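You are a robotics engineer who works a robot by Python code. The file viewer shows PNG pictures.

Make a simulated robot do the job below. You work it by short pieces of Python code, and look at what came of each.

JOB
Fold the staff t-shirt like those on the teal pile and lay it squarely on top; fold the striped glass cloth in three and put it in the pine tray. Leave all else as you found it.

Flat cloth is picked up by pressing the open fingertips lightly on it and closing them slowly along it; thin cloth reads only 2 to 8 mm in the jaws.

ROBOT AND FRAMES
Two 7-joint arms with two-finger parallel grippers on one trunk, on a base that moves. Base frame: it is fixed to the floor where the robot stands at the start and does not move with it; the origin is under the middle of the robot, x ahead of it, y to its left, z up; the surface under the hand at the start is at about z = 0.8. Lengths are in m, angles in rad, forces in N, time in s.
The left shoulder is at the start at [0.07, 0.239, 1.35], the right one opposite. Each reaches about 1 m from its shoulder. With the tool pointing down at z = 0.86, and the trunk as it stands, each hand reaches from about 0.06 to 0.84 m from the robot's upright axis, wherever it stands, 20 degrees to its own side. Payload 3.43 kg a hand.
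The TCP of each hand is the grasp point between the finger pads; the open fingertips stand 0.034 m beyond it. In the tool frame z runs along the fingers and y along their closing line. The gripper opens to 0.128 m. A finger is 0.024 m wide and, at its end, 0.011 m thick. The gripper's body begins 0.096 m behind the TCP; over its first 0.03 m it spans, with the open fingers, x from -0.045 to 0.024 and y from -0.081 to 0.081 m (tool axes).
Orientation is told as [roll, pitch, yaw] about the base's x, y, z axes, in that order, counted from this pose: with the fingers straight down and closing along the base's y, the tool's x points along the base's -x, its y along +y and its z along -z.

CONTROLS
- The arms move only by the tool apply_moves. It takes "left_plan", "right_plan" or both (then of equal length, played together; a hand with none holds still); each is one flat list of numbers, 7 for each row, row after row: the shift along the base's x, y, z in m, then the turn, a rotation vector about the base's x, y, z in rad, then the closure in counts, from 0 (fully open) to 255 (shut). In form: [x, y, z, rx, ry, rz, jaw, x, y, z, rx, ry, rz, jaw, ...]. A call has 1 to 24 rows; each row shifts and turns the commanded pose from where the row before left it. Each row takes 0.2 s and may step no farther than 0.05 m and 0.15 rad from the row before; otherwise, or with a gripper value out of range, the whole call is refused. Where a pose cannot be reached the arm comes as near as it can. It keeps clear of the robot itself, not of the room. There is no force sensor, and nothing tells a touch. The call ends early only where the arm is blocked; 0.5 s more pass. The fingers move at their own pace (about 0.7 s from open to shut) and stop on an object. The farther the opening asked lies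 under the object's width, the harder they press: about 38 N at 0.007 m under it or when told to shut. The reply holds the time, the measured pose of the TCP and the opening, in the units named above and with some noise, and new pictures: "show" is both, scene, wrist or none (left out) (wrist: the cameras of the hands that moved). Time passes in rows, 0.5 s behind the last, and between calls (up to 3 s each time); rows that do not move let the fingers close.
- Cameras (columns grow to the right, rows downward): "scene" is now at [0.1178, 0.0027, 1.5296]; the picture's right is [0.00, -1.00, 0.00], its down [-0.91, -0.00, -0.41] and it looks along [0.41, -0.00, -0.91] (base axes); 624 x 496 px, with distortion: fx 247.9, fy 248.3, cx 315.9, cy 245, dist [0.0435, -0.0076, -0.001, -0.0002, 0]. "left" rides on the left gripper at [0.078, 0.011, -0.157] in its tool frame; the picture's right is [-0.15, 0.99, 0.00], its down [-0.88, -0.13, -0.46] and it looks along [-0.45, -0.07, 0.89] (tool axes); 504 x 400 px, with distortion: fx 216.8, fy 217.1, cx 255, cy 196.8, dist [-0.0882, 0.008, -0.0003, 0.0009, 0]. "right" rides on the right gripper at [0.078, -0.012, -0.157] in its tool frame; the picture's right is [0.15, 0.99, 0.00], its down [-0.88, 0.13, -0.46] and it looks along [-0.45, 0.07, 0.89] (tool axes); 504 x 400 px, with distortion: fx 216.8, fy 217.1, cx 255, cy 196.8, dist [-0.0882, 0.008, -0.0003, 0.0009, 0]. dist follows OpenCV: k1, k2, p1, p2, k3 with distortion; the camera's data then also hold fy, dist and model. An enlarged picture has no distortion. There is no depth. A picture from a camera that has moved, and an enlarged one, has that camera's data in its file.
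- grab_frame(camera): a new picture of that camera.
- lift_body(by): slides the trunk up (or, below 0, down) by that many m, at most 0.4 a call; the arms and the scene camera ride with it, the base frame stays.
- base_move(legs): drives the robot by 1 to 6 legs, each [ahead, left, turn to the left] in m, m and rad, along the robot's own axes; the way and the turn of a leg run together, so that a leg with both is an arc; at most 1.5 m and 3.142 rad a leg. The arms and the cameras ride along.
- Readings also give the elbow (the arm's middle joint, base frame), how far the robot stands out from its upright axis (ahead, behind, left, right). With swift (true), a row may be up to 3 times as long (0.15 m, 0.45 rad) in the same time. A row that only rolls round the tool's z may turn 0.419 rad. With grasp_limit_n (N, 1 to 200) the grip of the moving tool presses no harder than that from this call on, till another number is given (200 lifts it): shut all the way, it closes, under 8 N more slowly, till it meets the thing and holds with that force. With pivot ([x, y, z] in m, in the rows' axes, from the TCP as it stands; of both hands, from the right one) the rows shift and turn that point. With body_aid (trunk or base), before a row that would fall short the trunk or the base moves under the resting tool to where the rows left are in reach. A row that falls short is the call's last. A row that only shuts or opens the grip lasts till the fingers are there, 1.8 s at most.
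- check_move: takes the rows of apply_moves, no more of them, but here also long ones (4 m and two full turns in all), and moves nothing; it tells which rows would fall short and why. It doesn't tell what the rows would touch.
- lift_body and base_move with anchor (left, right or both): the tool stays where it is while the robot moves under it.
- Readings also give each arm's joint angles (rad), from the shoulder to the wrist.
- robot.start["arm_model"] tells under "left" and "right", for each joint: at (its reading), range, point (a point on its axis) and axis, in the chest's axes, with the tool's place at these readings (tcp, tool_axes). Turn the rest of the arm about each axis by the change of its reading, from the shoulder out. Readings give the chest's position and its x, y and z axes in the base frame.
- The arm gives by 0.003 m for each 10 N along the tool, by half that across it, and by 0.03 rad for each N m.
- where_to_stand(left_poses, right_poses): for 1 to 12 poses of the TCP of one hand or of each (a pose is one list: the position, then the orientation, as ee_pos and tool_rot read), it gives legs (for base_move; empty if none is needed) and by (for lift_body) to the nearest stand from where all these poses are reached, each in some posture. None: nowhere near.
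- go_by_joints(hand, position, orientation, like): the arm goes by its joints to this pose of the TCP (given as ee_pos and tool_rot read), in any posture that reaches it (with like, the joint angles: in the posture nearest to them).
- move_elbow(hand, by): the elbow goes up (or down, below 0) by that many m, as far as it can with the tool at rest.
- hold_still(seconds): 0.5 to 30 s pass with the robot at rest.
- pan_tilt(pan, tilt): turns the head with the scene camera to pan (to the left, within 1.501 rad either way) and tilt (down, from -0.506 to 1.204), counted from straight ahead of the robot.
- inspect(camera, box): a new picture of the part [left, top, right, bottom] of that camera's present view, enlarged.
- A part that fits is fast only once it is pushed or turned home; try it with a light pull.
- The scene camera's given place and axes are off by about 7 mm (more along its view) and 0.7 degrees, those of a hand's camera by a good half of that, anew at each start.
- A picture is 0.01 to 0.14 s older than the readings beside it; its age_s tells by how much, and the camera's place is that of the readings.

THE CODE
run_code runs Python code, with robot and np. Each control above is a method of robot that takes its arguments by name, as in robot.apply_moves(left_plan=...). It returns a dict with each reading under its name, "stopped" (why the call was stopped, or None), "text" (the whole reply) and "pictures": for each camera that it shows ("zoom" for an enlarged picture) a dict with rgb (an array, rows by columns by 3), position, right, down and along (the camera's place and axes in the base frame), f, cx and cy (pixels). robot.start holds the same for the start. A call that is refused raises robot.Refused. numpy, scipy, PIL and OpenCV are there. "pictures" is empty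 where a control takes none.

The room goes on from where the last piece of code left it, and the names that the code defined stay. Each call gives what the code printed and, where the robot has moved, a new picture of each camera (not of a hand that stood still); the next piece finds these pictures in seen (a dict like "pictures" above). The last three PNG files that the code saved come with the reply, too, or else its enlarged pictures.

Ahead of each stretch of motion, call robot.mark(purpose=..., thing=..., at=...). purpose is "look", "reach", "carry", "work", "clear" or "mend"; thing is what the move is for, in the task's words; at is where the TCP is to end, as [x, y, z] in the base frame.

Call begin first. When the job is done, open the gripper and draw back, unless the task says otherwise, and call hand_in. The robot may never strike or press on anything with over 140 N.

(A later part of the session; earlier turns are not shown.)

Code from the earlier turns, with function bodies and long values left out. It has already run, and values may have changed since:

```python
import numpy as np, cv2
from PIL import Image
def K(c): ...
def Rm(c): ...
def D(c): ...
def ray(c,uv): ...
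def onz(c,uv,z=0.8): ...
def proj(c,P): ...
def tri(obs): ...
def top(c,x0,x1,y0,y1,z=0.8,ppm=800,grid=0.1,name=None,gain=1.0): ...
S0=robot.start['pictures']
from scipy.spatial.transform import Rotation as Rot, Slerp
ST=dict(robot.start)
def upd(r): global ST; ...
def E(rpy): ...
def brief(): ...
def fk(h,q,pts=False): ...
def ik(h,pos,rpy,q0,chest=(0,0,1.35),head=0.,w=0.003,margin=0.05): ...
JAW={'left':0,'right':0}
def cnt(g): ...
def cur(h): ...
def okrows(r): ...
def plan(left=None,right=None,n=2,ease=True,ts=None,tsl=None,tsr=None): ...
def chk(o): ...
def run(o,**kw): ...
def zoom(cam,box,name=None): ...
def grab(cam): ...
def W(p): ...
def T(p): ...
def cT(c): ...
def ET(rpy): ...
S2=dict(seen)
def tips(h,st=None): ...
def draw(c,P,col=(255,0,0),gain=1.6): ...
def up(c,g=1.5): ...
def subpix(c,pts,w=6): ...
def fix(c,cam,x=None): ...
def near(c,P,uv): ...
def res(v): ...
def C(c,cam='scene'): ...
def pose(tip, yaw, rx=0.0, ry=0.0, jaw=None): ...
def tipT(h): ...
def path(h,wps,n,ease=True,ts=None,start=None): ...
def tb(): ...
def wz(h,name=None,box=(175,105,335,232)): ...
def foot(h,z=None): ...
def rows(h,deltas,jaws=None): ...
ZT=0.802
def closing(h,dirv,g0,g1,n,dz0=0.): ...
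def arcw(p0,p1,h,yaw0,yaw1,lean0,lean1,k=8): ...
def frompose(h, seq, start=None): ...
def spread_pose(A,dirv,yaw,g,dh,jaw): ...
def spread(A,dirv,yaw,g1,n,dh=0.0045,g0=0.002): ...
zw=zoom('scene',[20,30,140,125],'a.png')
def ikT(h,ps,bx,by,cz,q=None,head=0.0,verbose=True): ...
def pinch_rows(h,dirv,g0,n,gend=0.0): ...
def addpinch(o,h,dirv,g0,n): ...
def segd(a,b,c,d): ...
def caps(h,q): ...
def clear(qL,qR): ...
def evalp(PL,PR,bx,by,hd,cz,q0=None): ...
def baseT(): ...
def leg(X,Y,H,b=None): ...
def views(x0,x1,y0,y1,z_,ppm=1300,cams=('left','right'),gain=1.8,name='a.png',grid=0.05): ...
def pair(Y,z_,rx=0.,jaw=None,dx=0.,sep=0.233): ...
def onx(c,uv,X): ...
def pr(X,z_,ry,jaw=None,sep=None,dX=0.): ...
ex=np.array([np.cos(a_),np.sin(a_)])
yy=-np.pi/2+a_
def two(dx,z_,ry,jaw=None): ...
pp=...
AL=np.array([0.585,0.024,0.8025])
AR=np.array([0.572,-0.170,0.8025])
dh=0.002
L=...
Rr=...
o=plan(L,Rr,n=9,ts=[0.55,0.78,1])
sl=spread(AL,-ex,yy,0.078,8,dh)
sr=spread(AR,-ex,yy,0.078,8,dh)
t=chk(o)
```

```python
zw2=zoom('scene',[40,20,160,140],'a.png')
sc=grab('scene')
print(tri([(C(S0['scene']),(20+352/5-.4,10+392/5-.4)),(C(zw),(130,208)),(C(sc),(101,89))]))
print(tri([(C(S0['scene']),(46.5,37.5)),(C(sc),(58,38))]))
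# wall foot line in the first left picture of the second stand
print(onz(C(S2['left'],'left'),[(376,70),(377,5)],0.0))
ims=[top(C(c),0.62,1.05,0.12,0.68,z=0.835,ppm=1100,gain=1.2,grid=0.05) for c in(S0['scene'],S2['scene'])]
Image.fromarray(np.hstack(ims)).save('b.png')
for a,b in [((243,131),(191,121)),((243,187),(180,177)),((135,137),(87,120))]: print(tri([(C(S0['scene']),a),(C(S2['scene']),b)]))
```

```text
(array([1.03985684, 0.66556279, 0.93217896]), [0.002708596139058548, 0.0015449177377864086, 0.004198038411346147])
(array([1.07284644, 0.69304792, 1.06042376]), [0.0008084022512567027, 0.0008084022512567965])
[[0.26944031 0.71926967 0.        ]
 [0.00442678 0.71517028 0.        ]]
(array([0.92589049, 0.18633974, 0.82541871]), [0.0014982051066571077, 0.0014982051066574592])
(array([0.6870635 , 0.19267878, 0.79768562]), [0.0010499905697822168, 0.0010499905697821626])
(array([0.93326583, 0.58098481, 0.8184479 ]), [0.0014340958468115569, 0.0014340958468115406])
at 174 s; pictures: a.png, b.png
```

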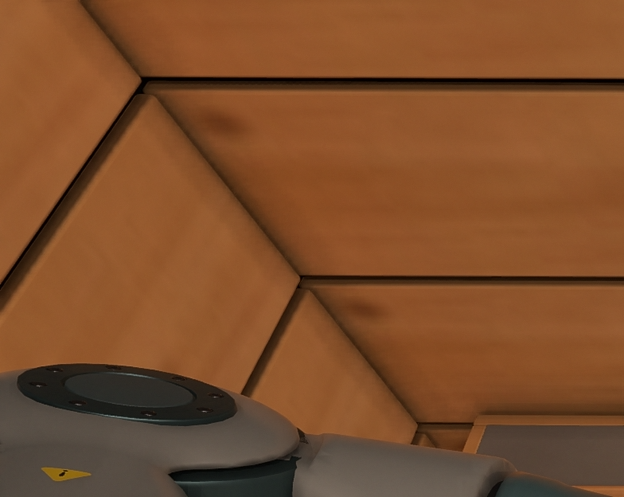

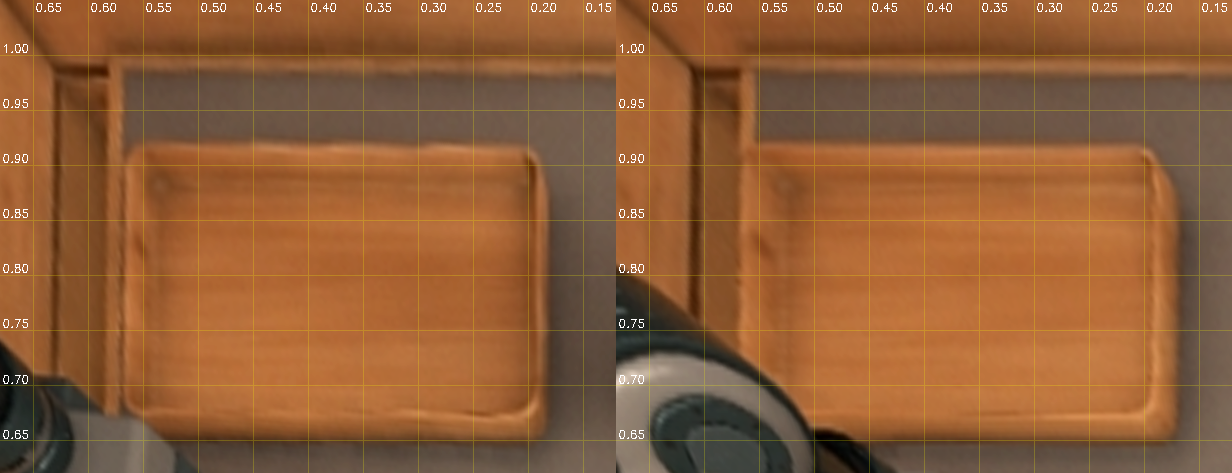

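```python
def elbow_worst(ps,B,cz=1.35):
    Rb=Rot.from_euler('z',B[2]); sh=Rb.apply([0.0657,0.237,0])+[B[0],B[1],cz]; out=[]
    for p,R,_ in ps:
        w=T(p-0.236*R.apply([0,0,-1])); d=np.linalg.norm(w-sh); a,b=0.430,0.339; u=(w-sh)/d
        x=(a*a-b*b+d*d)/(2*d); r=np.sqrt(max(a*a-x*x,0)); c=sh+u*x
        out.append((round(d,3),round(c[1]+r*np.sqrt(1-u[1]**2),3)))
    return out
def tp(X,z_,ry,jaw=None,sep=0.21,yc=0.379):
    return pose([X,yc+sep/2,z_],-np.pi/2,0,ry,jaw),pose([X,yc-sep/2,z_],-np.pi/2,0,ry,jaw)
pp=[tp(0.80,0.99,-0.2),tp(0.885,0.95,-0.25),tp(0.81,0.875,-0.25),tp(0.738,0.826,-0.3),tp(0.72,0.91,-0.1)]
for B in[(0.19,0.08,0.35),(0.19,0.03,0.4),(0.17,0.05,0.45),(0.19,0.0,0.5),(0.15,0.1,0.4)]:
    e=evalp([p[0] for p in pp],[p[1] for p in pp],*B,1.35); print(B,e[:3],elbow_worst([p[0] for p in pp],B)); print('   ',np.round(e[4][1][2],2),np.round(e[4][3][2],2))
```

```text
(0.19, 0.08, 0.35) (array([0., 0., 0., 0., 0.]), array([0., 0., 0., 0., 0.]), array([0.049, 0.049, 0.049, 0.049, 0.049])) [(np.float64(0.605), np.float64(0.646)), (np.float64(0.681), np.float64(0.589)), (np.float64(0.632), np.float64(0.629)), (np.float64(0.578), np.float64(0.662)), (np.float64(0.572), np.float64(0.665))]
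    [ 1.57  0.21 -1.97  1.34 -1.75  1.17  0.  ] [ 1.38  0.13 -2.08  1.62 -2.11  1.19  0.51]
(0.19, 0.03, 0.4) (array([0., 0., 0., 0., 0.]), array([0., 0., 0., 0., 0.]), array([0.049, 0.049, 0.049, 0.049, 0.049])) [(np.float64(0.632), np.float64(0.602)), (np.float64(0.706), np.float64(0.538)), (np.float64(0.657), np.float64(0.583)), (np.float64(0.604), np.float64(0.62)), (np.float64(0.6), np.float64(0.622))]
    [ 1.55  0.16 -1.96  1.25 -1.73  1.18 -0.  ] [ 1.38  0.08 -2.07  1.52 -2.06  1.19  0.5 ]
(0.17, 0.05, 0.45) (array([0., 0., 0., 0., 0.]), array([0., 0., 0., 0., 0.]), array([0.049, 0.049, 0.049, 0.049, 0.049])) [(np.float64(0.656), np.float64(0.593)), (np.float64(0.731), np.float64(0.514)), (np.float64(0.681), np.float64(0.573)), (np.float64(0.625), np.float64(0.616)), (np.float64(0.623), np.float64(0.618))]
    [ 1.57  0.27 -1.98  1.3  -1.73  1.16 -0.01] [ 1.39  0.19 -2.07  1.58 -2.08  1.17  0.51]
(0.19, 0.0, 0.5) (array([0., 0., 0., 0., 0.]), array([0., 0., 0., 0., 0.]), array([0.049, 0.049, 0.049, 0.049, 0.049])) [(np.float64(0.666), np.float64(0.558)), (np.float64(0.74), np.float64(0.476)), (np.float64(0.69), np.float64(0.537)), (np.float64(0.637), np.float64(0.58)), (np.float64(0.634), np.float64(0.582))]
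    [ 1.56  0.23 -1.97  1.27 -1.72  1.19  0.05] [ 1.39  0.13 -2.07  1.52 -2.05  1.19  0.54]
(0.15, 0.1, 0.4) (array([0., 0., 0., 0., 0.]), array([0., 0., 0., 0., 0.]), array([0.049, 0.049, 0.049, 0.049, 0.049])) [(np.float64(0.651), np.float64(0.624)), (np.float64(0.727), np.float64(0.545)), (np.float64(0.675), np.float64(0.603)), (np.float64(0.618), np.float64(0.647)), (np.float64(0.616), np.float64(0.649))]
    [ 1.57  0.31 -1.98  1.31 -1.73  1.14 -0.08] [ 1.39  0.25 -2.07  1.62 -2.12  1.16  0.45]
at 174 s; pictures: none, as the robot has not moved
```

```python
g0=0.058
fl=np.array([0.653,0.030]); fr=np.array([0.641,-0.180])
gl=fl-ex*(g0/2-0.005); gr=fr-ex*(g0/2-0.005)
l=tipT('left');r_=tipT('right')
L=[pose(l+[0.002,0,0.03],yy,0,0),pose([*gl,0.84],yy,0,0.04,cnt(g0))]
Rr=[pose(r_+[0.002,0,0.03],yy,0,0),pose([*gr,0.84],yy,0,0.04,cnt(g0))]
o=plan(L,Rr,n=7,ts=[0.3,1]); t=chk(o)
if 'short' not in t:
    robot.mark(purpose='reach',thing='folded glass cloth, far fold',at=list(pose([*gl,0.803],yy)[0]))
    run(o); tb()
    za=wz('left',box=(150,90,350,250)); zb=wz('right',box=(150,70,350,230))
    Image.fromarray(np.hstack([draw(C(za,'left'),foot('left',0.804),gain=1.2),draw(C(zb,'right'),foot('right',0.804),gain=1.2)])).save('a.png')
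    z=zoom('scene',[240,170,400,300]); top(C(z),0.42,0.75,-0.3,0.15,z=ZT+0.004,ppm=1500,name='b.png',gain=1.3,grid=0.05)
```

```text
7 rows: every row is in reach
left tipT [0.6289 0.0301 0.8398] rpyT [-4.900e-02 -1.000e-03 -1.631e+00] gap 0.0576 q [ 1.3   0.46 -1.84  1.7   1.31 -1.24 -0.33]
right tipT [ 0.6179 -0.1781  0.8384] rpyT [-0.046 -0.006 -1.628] gap 0.0583 q [ 1.47  0.4  -2.1   1.73 -1.74  1.04 -0.11]
baseT [ 0.079 -0.077] 0.005 chest z 1.3485 t 175.6
at 176 s; pictures: scene, right, left, a.png, b.png
```

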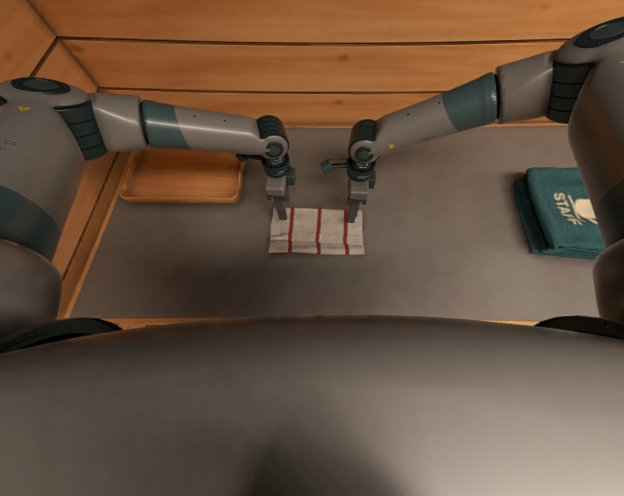

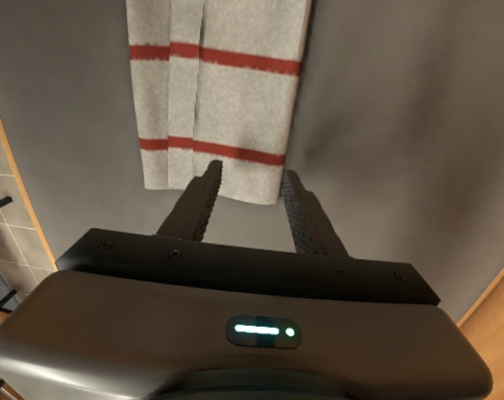

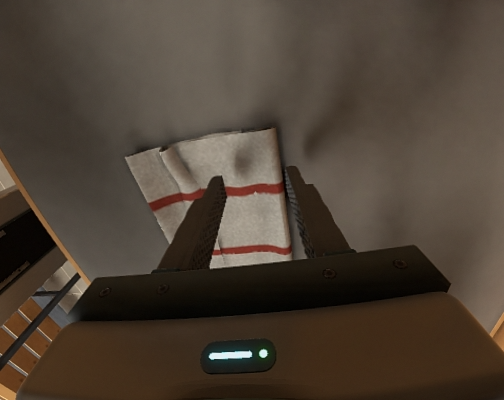

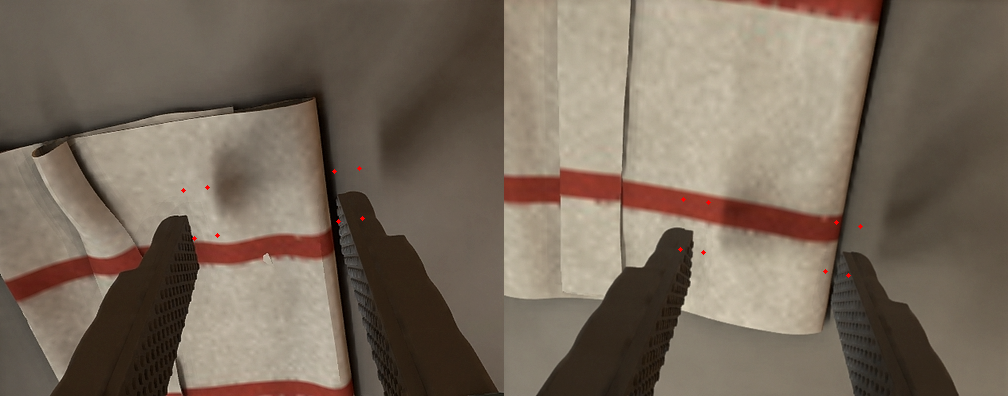

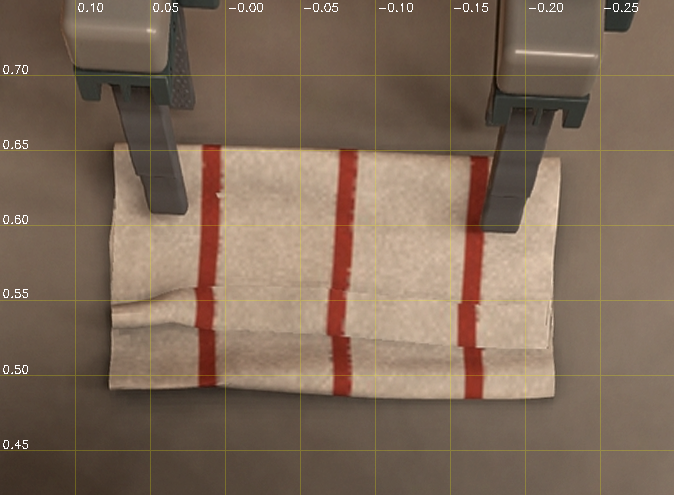

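```python
g0=0.066; y2=-np.pi/2-0.03; e2=np.array([np.cos(-0.03),np.sin(-0.03)])
gl=np.array([0.658-g0/2,0.030]); gr=np.array([0.651-g0/2,-0.178])
L=[pose([*gl,0.815],y2,0,0.028,cnt(g0)),pose([*gl,0.7995],y2,0,0.028)]
Rr=[pose([*gr,0.815],y2,0,0.028,cnt(g0)),pose([*gr,0.7995],y2,0,0.028)]
o=plan(L,Rr,n=5,ts=[0.55,1])
gs=np.linspace(g0,0.024,7)
for h in o:
    o[h]=np.vstack([o[h],rows(h,[[-0.0035,0,0]]*6+[[0,0,0]],[o[h][-1,6]]+[round(cnt(g)) for g in gs[1:]])])
t=chk(o)
if 'short' not in t:
    run(o); tb()
    za=wz('left',box=(150,90,350,250)); zb=wz('right',box=(150,70,350,230))
    Image.fromarray(np.hstack([up(za,1.3),up(zb,1.2)])).save('a.png')
```

```text
12 rows: every row is in reach
left tipT [0.6042 0.029  0.803 ] rpyT [-2.700e-02 -1.000e-03 -1.601e+00] gap 0.0226 q [ 1.24  0.46 -1.87  1.72  1.21 -1.2  -0.23]
right tipT [ 0.5964 -0.1785  0.8018] rpyT [-3.000e-02  1.000e-03 -1.601e+00] gap 0.0219 q [ 1.41  0.39 -2.14  1.75 -1.84  0.99 -0.06]
baseT [ 0.079 -0.078] 0.005 chest z 1.3489 t 178.7
at 179 s; pictures: scene, right, left, a.png
```

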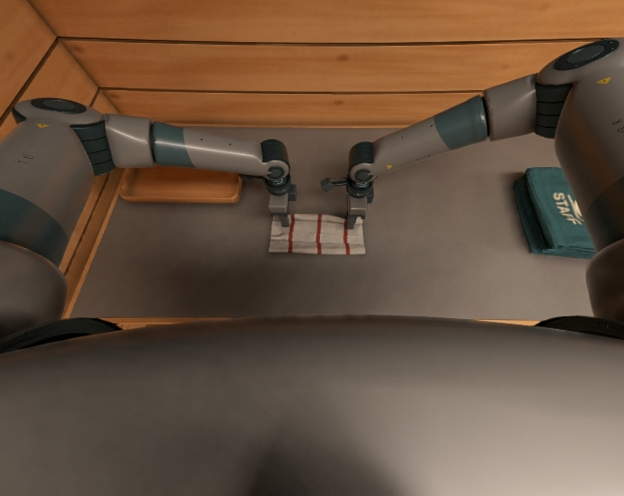

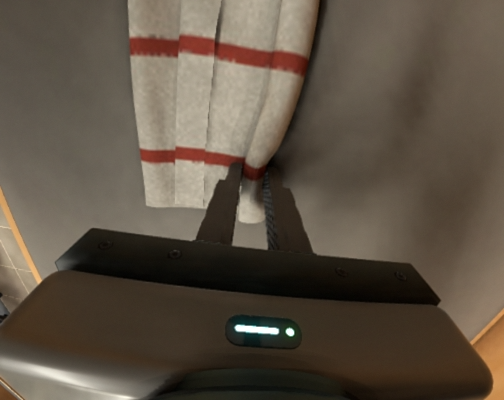

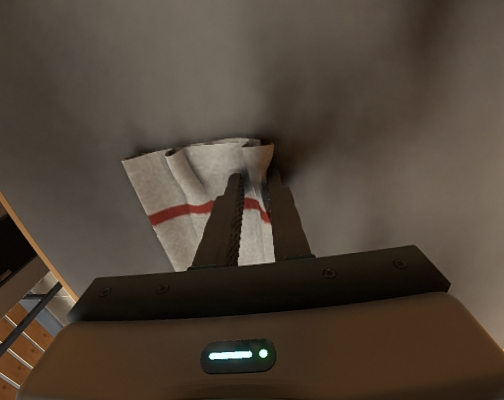

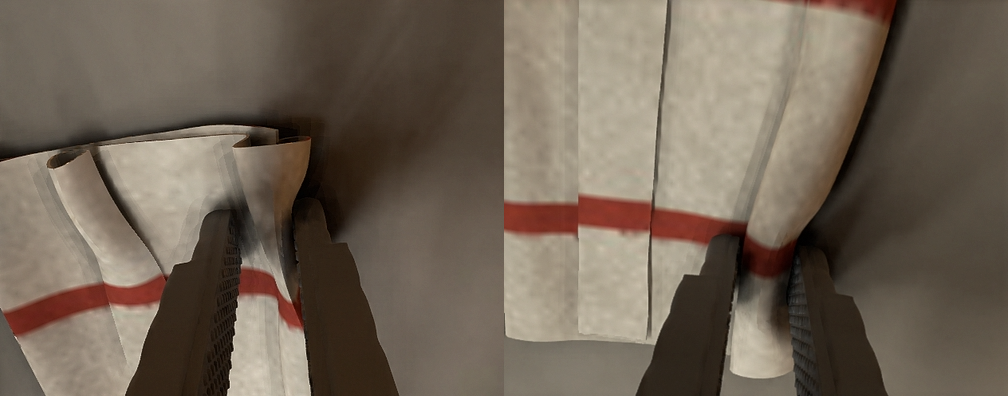

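```python
o={h:rows(h,[[-0.003,0,0],[-0.003,0,0],[-0.002,0,0],[0,0,0],[0,0,0]],[JAW[h],round(cnt(0.016)),round(cnt(0.008)),255,255]) for h in('left','right')}
run(o); tb()
za=wz('left',box=(170,110,330,237)); zb=wz('right',box=(170,110,330,237))
Image.fromarray(np.hstack([up(za,1.3),up(zb,1.2)])).save('a.png')
```

```text
left tipT [0.5978 0.0286 0.8017] rpyT [-0.022 -0.006 -1.602] gap 0.0079 q [ 1.23  0.47 -1.87  1.75  1.18 -1.2  -0.21]
right tipT [ 0.5881 -0.1779  0.8031] rpyT [-0.026  0.006 -1.599] gap 0.0052 q [ 1.41  0.4  -2.14  1.78 -1.87  0.99 -0.04]
baseT [ 0.079 -0.077] 0.005 chest z 1.3489 t 184.9
at 185 s; pictures: scene, right, left, a.png
```

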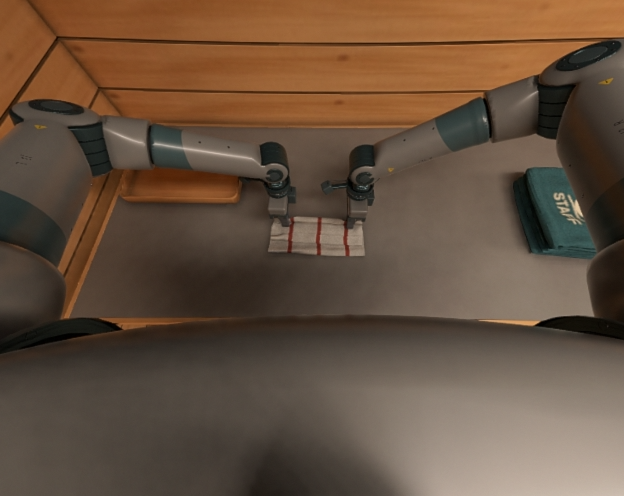

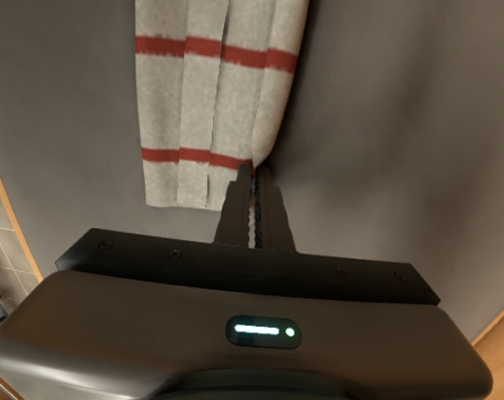

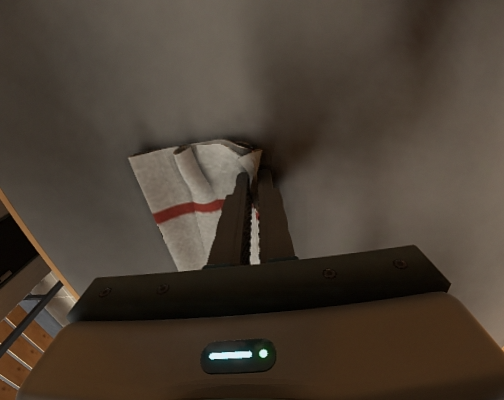

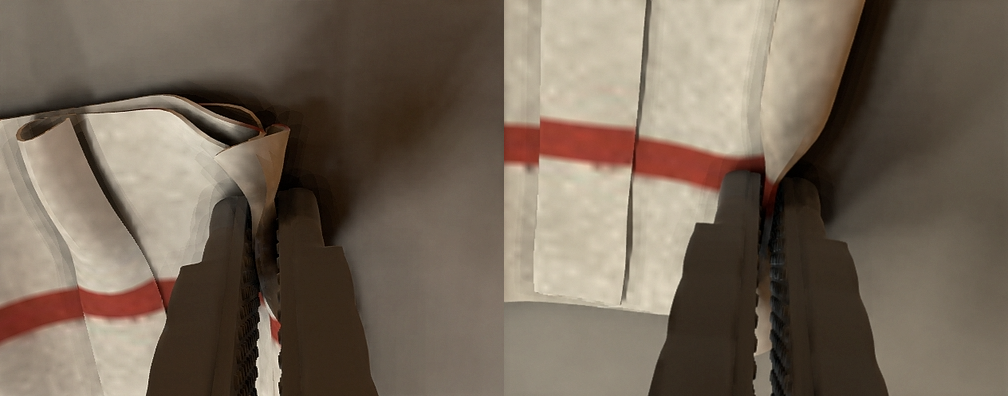

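```python
l=tipT('left');r_=tipT('right')
L=[pose(l+[-0.005,0,0.06],y2,0,0),pose(l+[0.04,0,0.165],y2,0,-0.1)]
Rr=[pose(r_+[-0.005,0,0.06],y2,0,0),pose(r_+[0.04,0,0.165],y2,0,-0.1)]
o=plan(L,Rr,n=10,ts=[0.4,1]); t=chk(o)
if 'short' not in t:
    robot.mark(purpose='carry',thing='folded glass cloth, into the pine tray',at=list(tp(0.76,0.83,0)[0][0]))
    run(o); tb()
    za=wz('left',box=(170,90,340,225)); zb=wz('right',box=(160,0,350,200))
    Image.fromarray(np.hstack([up(za,1.3),up(zb,1.2)])).save('a.png')
    z=zoom('scene',[245,140,395,240]); Image.fromarray(up(z,1.4)).save('b.png')
```

```text
10 rows: every row is in reach
left tipT [0.6371 0.0302 0.9653] rpyT [ 0.096  0.01  -1.601] gap 0.0045 q [ 1.47  0.52 -1.77  1.95  1.3  -1.37 -0.13]
right tipT [ 0.6277 -0.1785  0.9659] rpyT [ 9.200e-02  1.000e-03 -1.602e+00] gap 0.0044 q [ 1.68  0.47 -2.04  1.97 -1.76  1.14  0.01]
baseT [ 0.079 -0.077] 0.005 chest z 1.3501 t 187.4
at 188 s; pictures: scene, right, left, a.png, b.png
```

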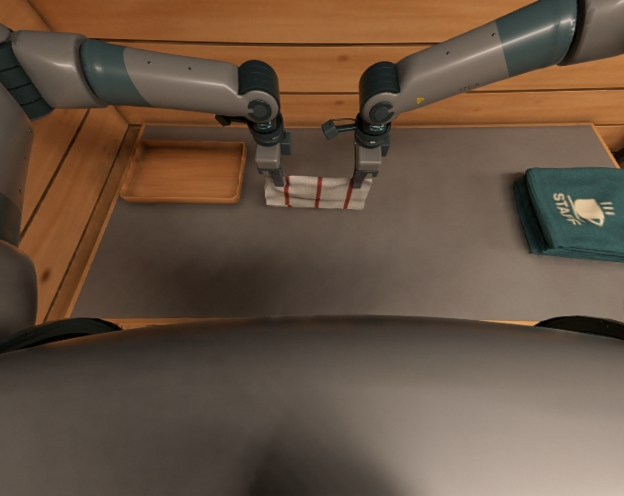

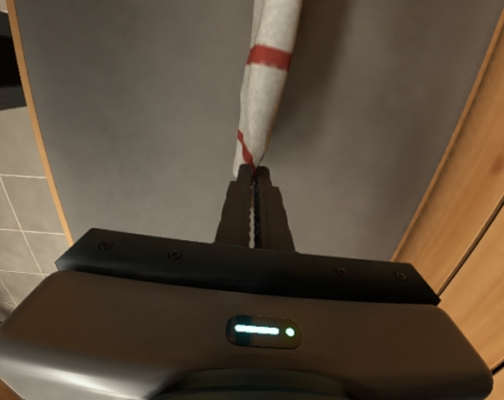

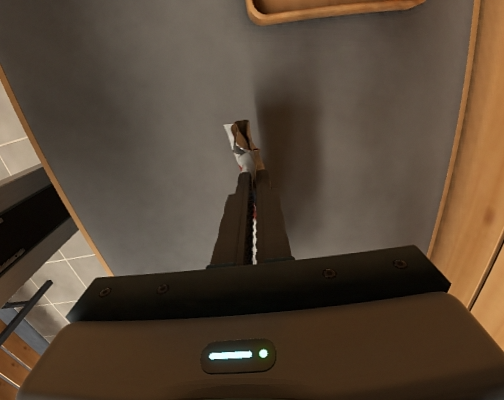

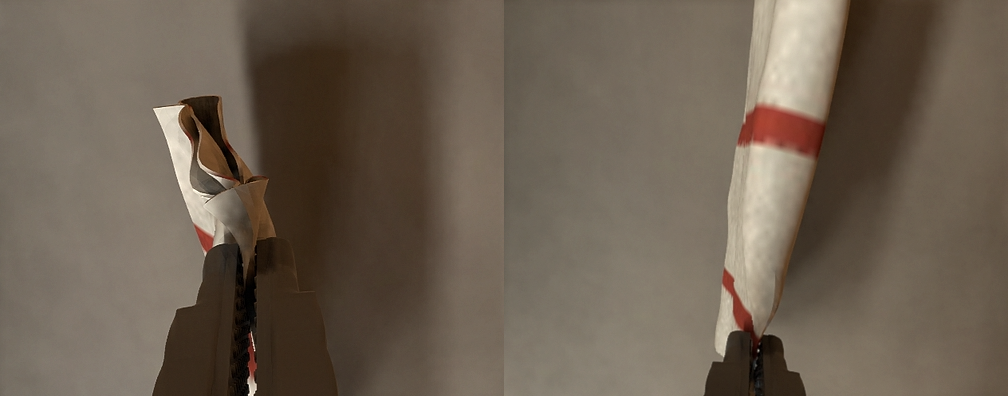

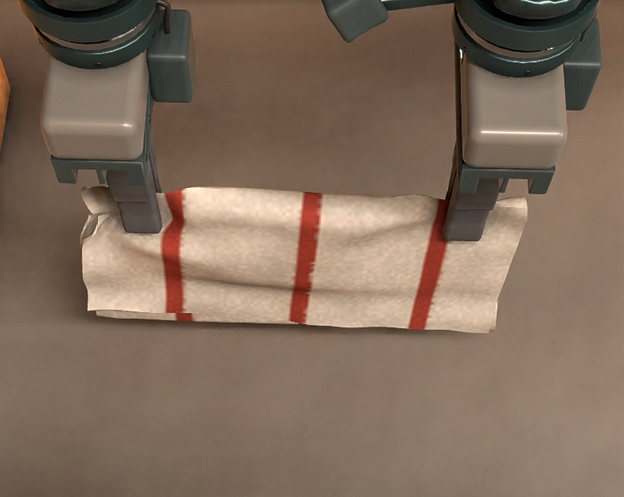

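```python
Z=C(z);Aa=C(za,'left')
print('flap corner',tri([(Z,(88,310)),(Aa,(153,107))]),'fold corner',tri([(Z,(98,316)),(Aa,(200,98))]),'loop top',tri([(Z,(84,188)),(Aa,(268,178))]))
print(np.round(onx(Z,[(88,310),(300,324),(494,331)],0.625),3))
pp=[tp(0.76,0.975,0.25),tp(0.722,0.915,0.33),tp(0.77,0.865,0.25),tp(0.82,0.825,0.15),tp(0.85,0.845,0.0),tp(0.85,0.92,-0.05)]
for B,cz in[((0.20,0.04,0.38),1.27),((0.20,0.06,0.3),1.27),((0.20,0.08,0.3),1.30),((0.20,0.1,0.25),1.35),((0.21,0.05,0.3),1.30)]:
    e=evalp([p[0] for p in pp],[p[1] for p in pp],*B,cz); print(B,cz,e[:2],[(float(a),float(b)) for a,b in elbow_worst([p[0] for p in pp],B,cz)]); print('   ',np.round(e[4][1][2],2),np.round(e[3][3][2],2))
```

```text
flap corner (array([0.60969077, 0.07925377, 0.88881135]), [0.0013651479967082458, 0.0013651479967084325]) fold corner (array([0.62791872, 0.07744781, 0.85414841]), [0.001027154229231315, 0.001027154229231325]) loop top (array([0.6435082 , 0.06603282, 0.98136614]), [3.944136304272769e-05, 3.9441363042715814e-05])
[[ 0.625  0.083  0.866]
 [ 0.625 -0.074  0.846]
 [ 0.625 -0.223  0.836]]
(0.2, 0.04, 0.38) 1.27 (array([0., 0., 0., 0., 0., 0.]), array([0., 0., 0., 0., 0., 0.])) [(0.684, 0.565), (0.674, 0.575), (0.708, 0.541), (0.737, 0.501), (0.723, 0.523), (0.697, 0.552)]
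    [ 1.53  0.2  -1.79  1.36 -1.23  1.37 -0.11] [ 1.35  0.23 -1.66  0.74  1.55 -1.47 -1.43]
(0.2, 0.06, 0.3) 1.27 (array([0., 0., 0., 0., 0., 0.]), array([0., 0., 0., 0., 0., 0.])) [(0.659, 0.598), (0.65, 0.606), (0.683, 0.577), (0.714, 0.545), (0.698, 0.562), (0.673, 0.587)]
    [ 1.52  0.14 -1.78  1.33 -1.23  1.39 -0.15] [ 1.35  0.37 -1.67  0.93  1.55 -1.46 -1.3 ]
(0.2, 0.08, 0.3) 1.3 (array([0., 0., 0., 0., 0., 0.]), array([0., 0., 0., 0., 0., 0.])) [(0.657, 0.61), (0.65, 0.616), (0.686, 0.585), (0.717, 0.55), (0.701, 0.569), (0.672, 0.597)]
    [ 1.49  0.18 -1.81  1.36 -1.26  1.35 -0.15] [ 1.31  0.33 -1.68  0.91  1.54 -1.42 -1.28]
(0.2, 0.1, 0.25) 1.35 (array([0., 0., 0., 0., 0., 0.]), array([0., 0., 0., 0., 0., 0.])) [(0.647, 0.628), (0.646, 0.629), (0.684, 0.596), (0.718, 0.559), (0.7, 0.579), (0.666, 0.612)]
    [ 1.42  0.14 -1.84  1.31 -1.31  1.31 -0.21] [ 1.25  0.35 -1.7   0.9   1.53 -1.34 -1.25]
(0.21, 0.05, 0.3) 1.3 (array([0., 0., 0., 0., 0., 0.]), array([0., 0., 0., 0., 0., 0.])) [(0.655, 0.596), (0.648, 0.601), (0.684, 0.572), (0.715, 0.538), (0.699, 0.556), (0.67, 0.584)]
    [ 1.48  0.11 -1.8   1.3  -1.26  1.36 -0.14] [ 1.31  0.38 -1.68  0.92  1.54 -1.41 -1.32]
at 188 s; pictures: none, as the robot has not moved
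```

```python
B1=np.array([0.20,0.04,0.36]); B0=baseT()
def rel(ps,B1,B0):
    p,R,j=ps; q=T(p); d=Rot.from_euler('z',B0[2]-B1[2])
    q=d.apply(q-np.r_[B1[:2],0])+np.r_[B0[:2],0]
    return (W(q),d*R,j)
sepc=float(np.linalg.norm(tipT('left')-tipT('right'))); print(sepc)
hv=tp(0.765,0.995,0.22,sep=sepc)
o=plan([rel(hv[0],B1,B0)],[rel(hv[1],B1,B0)],n=8); t=chk(o)
if 'short' not in t:
    run(o); tb(); brief()
    d=Rot.from_euler('z',B1[2]-B0[2]); print('left elbow after the turn',d.apply(T(ST['left_elbow'])-np.r_[B0[:2],0])+np.r_[B1[:2],0])
```

```text
0.20887970110628984
8 rows: every row is in reach
left tipT [0.7623 0.143  0.9945] rpyT [-2.160e-01 -1.000e-03 -1.921e+00] gap 0.0045 q [ 1.52  0.46 -1.74  1.21  1.68 -1.58 -1.18]
right tipT [ 0.6912 -0.0535  0.9945] rpyT [-0.213 -0.004 -1.929] gap 0.0044 q [ 1.6   0.17 -1.87  1.34 -1.26  1.31 -0.12]
baseT [ 0.079 -0.077] 0.005 chest z 1.3477 t 191.5
left [0.7504 0.2196 1.0277] [-2.160e-01 -1.000e-03 -1.817e+00] gap 0.0045 elb [0.512 0.379 1.324] q [ 1.52  0.46 -1.74  1.21  1.68 -1.58 -1.18]
right [0.7    0.0169 1.0277] [-0.213 -0.004 -1.825] gap 0.0044 elb [ 0.611 -0.293  1.35 ] q [ 1.6   0.17 -1.87  1.34 -1.26  1.31 -0.12]
base [0.087, -0.0688, 0.109] chest [0.0924, -0.0662, 1.3477] t 191.5 out [0.8, 0.299, 0.481, 0.36]
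left elbow after the turn [0.50007364 0.57922705 1.3243    ]
at 192 s; pictures: scene, right, left
```

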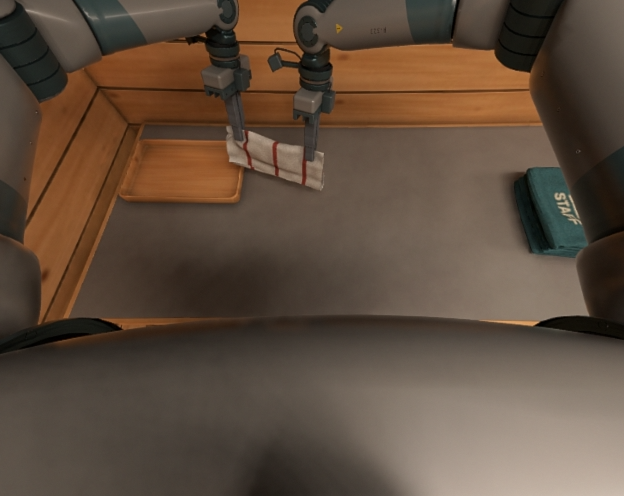

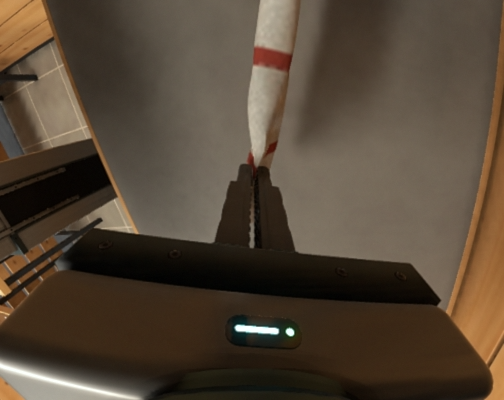

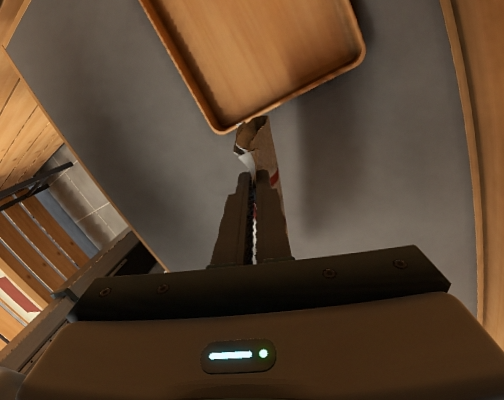

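```python
upd(robot.base_move(legs=[leg(0.205,0.015,0.355)])); tb(); print('elbow',T(ST['left_elbow']))
z=zoom('scene',[190,110,400,270]); top(C(z),0.62,1.0,0.14,0.64,z=0.835,ppm=1300,name='a.png',gain=1.2,grid=0.05)
views(0.62,1.0,0.14,0.64,0.835,ppm=1100,gain=1.2,name='b.png')
```

```text
left tipT [0.7732 0.4542 0.9945] rpyT [-0.216 -0.003 -1.579] gap 0.0045 q [ 1.52  0.46 -1.74  1.21  1.68 -1.58 -1.18]
right tipT [0.7731 0.246  0.9939] rpyT [-0.214 -0.006 -1.582] gap 0.0044 q [ 1.6   0.17 -1.87  1.34 -1.26  1.31 -0.12]
baseT [0.203 0.017] 0.35 chest z 1.3469 t 194.1
elbow [0.50903035 0.55465309 1.3228    ]
at 195 s; pictures: scene, right, left, a.png, b.png
```

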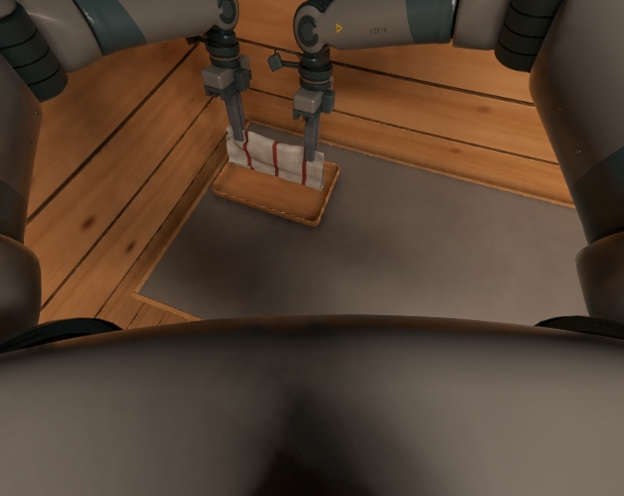

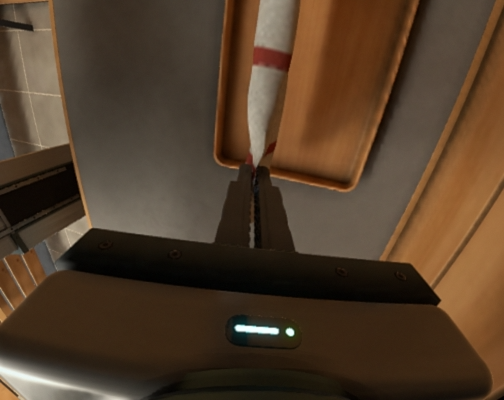

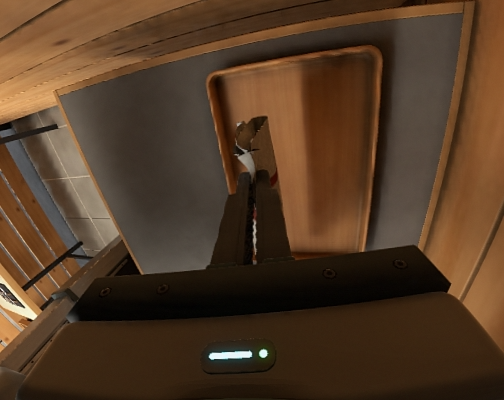

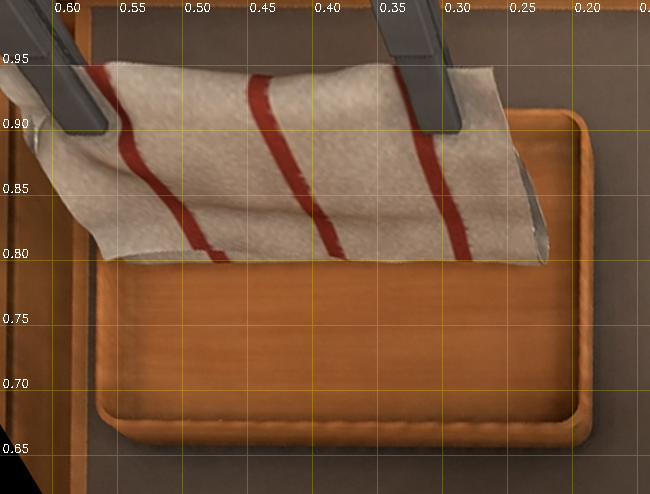

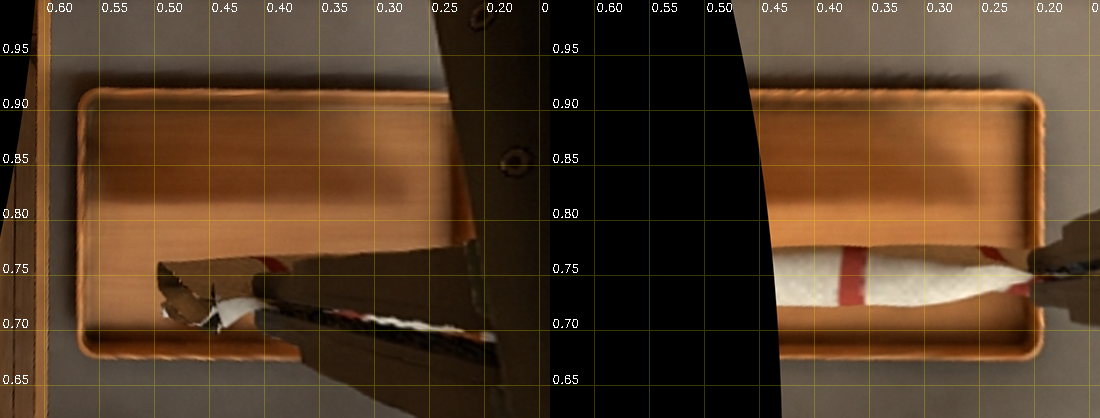

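```python
kw=dict(sep=sepc,yc=0.379)
pp=[tp(0.727,0.955,0.28,**kw),tp(0.735,0.918,0.28,**kw),tp(0.775,0.878,0.2,**kw),tp(0.815,0.838,0.09,**kw)]
o=plan([p[0] for p in pp],[p[1] for p in pp],n=14); t=chk(o)
if 'short' not in t:
    run(o); tb(); print('elbow',T(ST['left_elbow']))
    z=zoom('scene',[200,125,360,245]); Image.fromarray(up(z,1.4)).save('a.png')
    views(0.64,0.96,0.16,0.6,0.815,ppm=1250,gain=1.2,name='b.png')
    za=wz('left',box=(130,60,380,260)); zb=wz('right',box=(130,0,400,230))
    Image.fromarray(np.hstack([up(za,1.3),up(zb,1.2)])).save('c.png')
```

```text
14 rows: every row is in reach
left tipT [0.8138 0.4836 0.8376] rpyT [-9.100e-02 -1.000e-03 -1.572e+00] gap 0.0045 q [ 1.3   0.36 -1.74  0.89  1.54 -1.3  -1.37]
right tipT [0.8148 0.2758 0.838 ] rpyT [-0.093  0.006 -1.572] gap 0.0044 q [ 1.38  0.02 -1.96  1.   -1.43  1.15 -0.25]
baseT [0.203 0.017] 0.35 chest z 1.3474 t 198.4
elbow [0.51659935 0.51253978 1.2312    ]
at 198 s; pictures: scene, right, left, a.png, b.png, c.png
```

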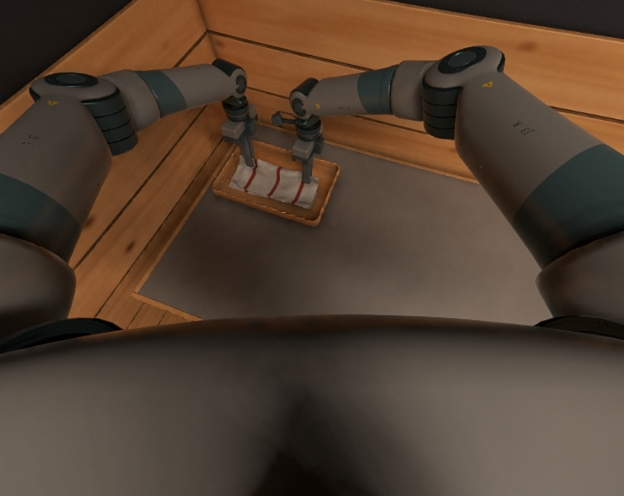

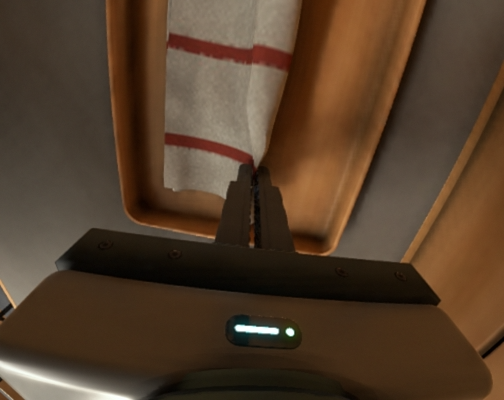

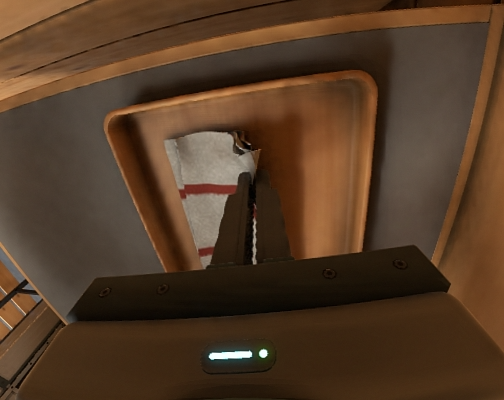

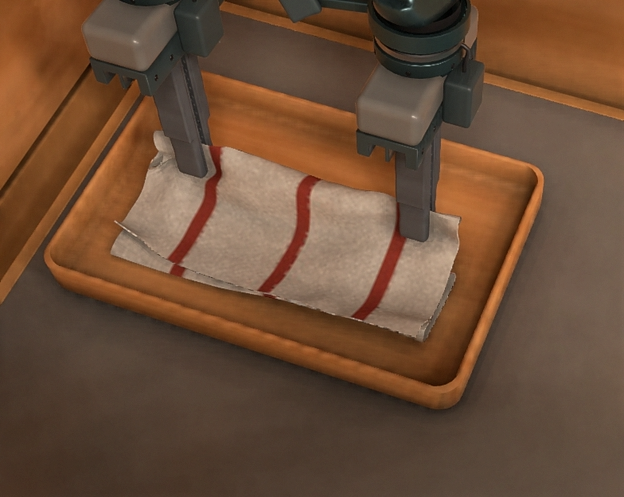

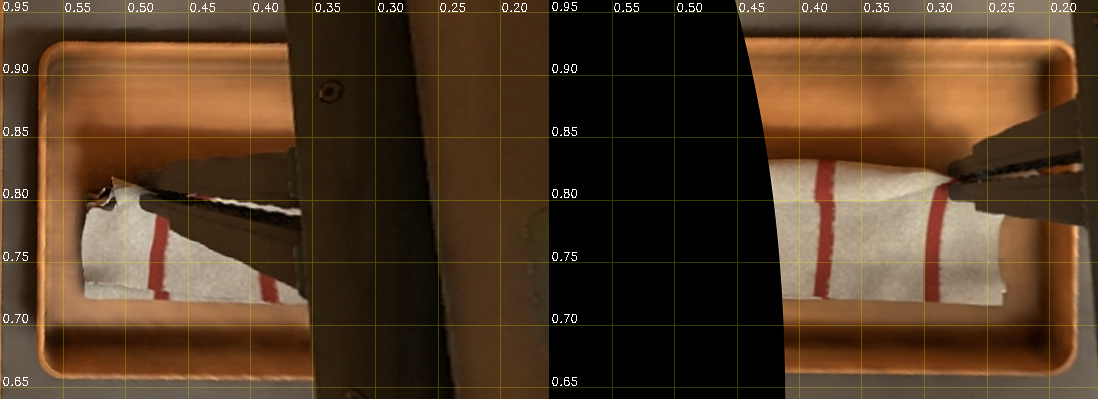

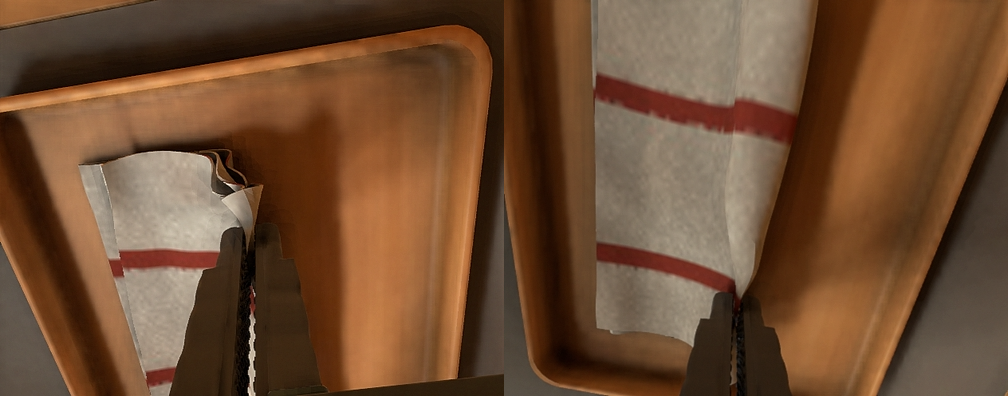

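```python
pp=[tp(0.826,0.818,0.06,**kw)]
o=plan([p[0] for p in pp],[p[1] for p in pp],n=3,ease=False)
s2=[tp(0.826+g/2-0.002,0.818,0.06*(1-i/3),**kw) for i,g in zip((1,2,3,3),(0.018,0.032,0.046,0.046))]
J=[255,cnt(0.018),cnt(0.032),cnt(0.046)]
for k,h in enumerate(('left','right')):
    o[h]=np.vstack([o[h],frompose(h,[(s[k][0],s[k][1],j) for s,j in zip(s2,J)],pp[-1][k][:2])])
t=chk(o)
if 'short' not in t:
    robot.mark(purpose='clear',thing='folded glass cloth in the tray',at=list(tp(0.85,0.92,0,**kw)[0][0]))
    run(o); tb()
    z=zoom('scene',[200,125,360,245]); Image.fromarray(up(z,1.4)).save('a.png')
    za=wz('left',box=(150,90,350,250)); zb=wz('right',box=(130,0,400,230))
    Image.fromarray(np.hstack([up(za,1.3),up(zb,1.2)])).save('c.png')
```

```text
7 rows: every row is in reach
left tipT [0.8492 0.4825 0.8168] rpyT [ 0.002  0.006 -1.569] gap 0.0464 q [ 1.27  0.3  -1.74  0.77  1.55 -1.18 -1.42]
right tipT [0.8491 0.2741 0.8181] rpyT [ 0.003 -0.004 -1.574] gap 0.0464 q [ 1.35 -0.02 -2.    0.91 -1.5   1.1  -0.27]
baseT [0.203 0.017] 0.35 chest z 1.3475 t 200.4
at 200 s; pictures: scene, right, left, a.png, c.png
```

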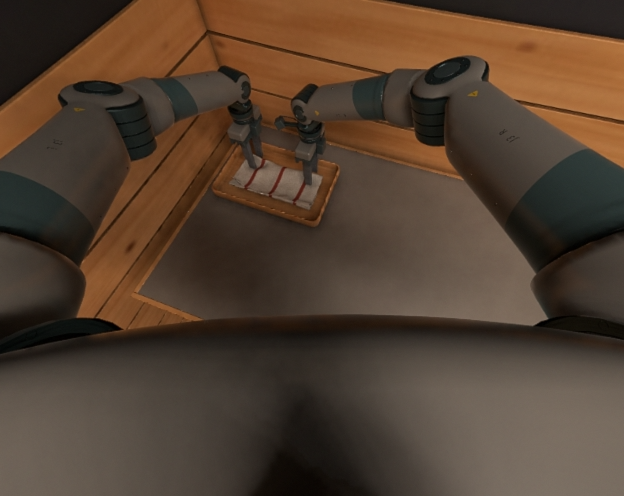

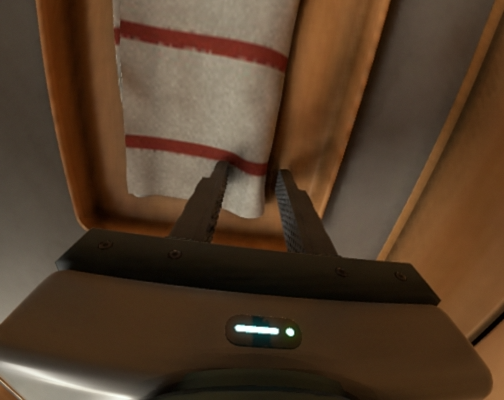

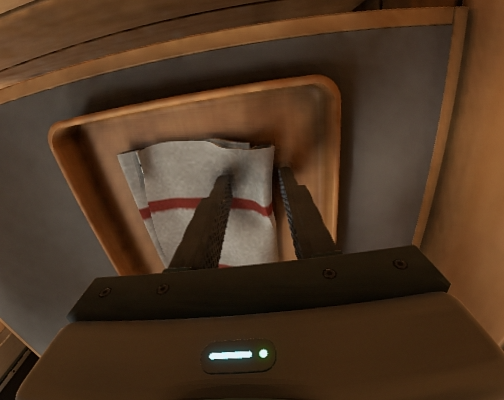

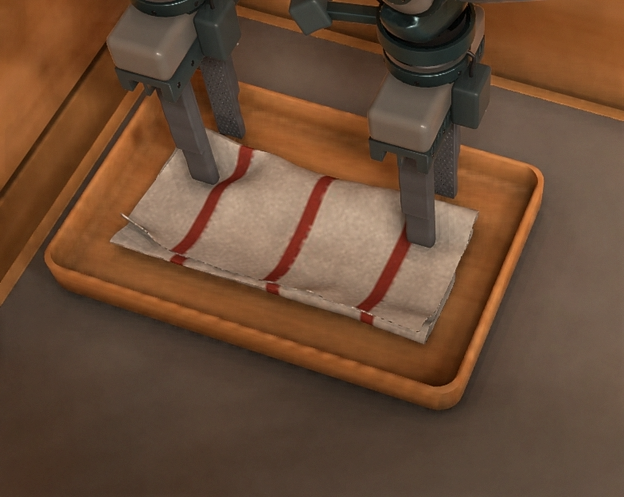

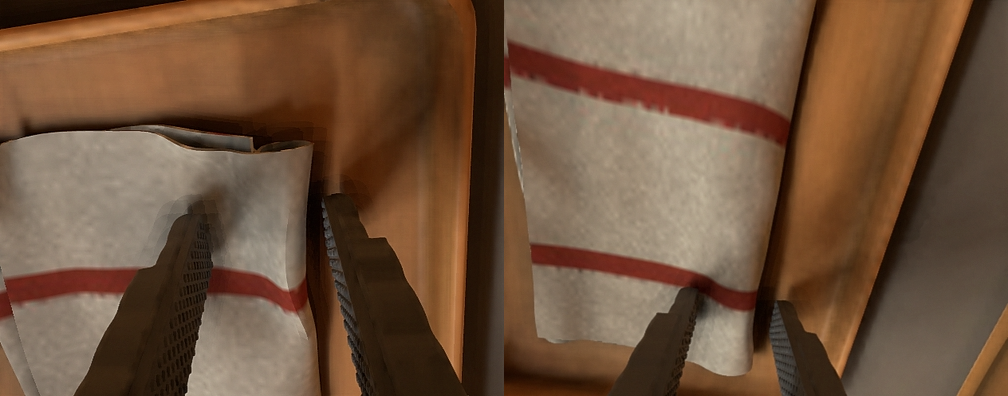

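```python
pp=[tp(0.852,0.85,0,**kw),tp(0.85,0.97,0,cnt(0.07),**kw)]
o=plan([p[0] for p in pp],[p[1] for p in pp],n=8,ts=[0.3,1]); t=chk(o)
if 'short' not in t:
    run(o); tb(); print('elbow',T(ST['left_elbow']))
    z=zoom('scene',[205,140,345,235]); Image.fromarray(up(z,1.5)).save('a.png')
    top(C(z),0.64,0.96,0.16,0.6,z=0.814,ppm=1600,name='b.png',gain=1.4,grid=0.05)
    za=wz('left',box=(120,70,340,250)); zb=wz('right',box=(120,0,340,200))
    Image.fromarray(np.hstack([up(za,1.3),up(zb,1.2)])).save('c.png')
```

```text
8 rows: every row is in reach
left tipT [0.8497 0.4851 0.9704] rpyT [ 0.006 -0.006 -1.568] gap 0.0695 q [ 1.48  0.43 -1.7   1.05  1.58 -1.38 -1.29]
right tipT [0.8507 0.2748 0.9699] rpyT [ 4.000e-03 -1.000e-03 -1.564e+00] gap 0.07 q [ 1.6   0.08 -1.94  1.16 -1.4   1.24 -0.18]
baseT [0.203 0.017] 0.35 chest z 1.3473 t 203.1
elbow [0.51677582 0.54409194 1.3109    ]
at 203 s; pictures: scene, right, left, a.png, b.png, c.png
```

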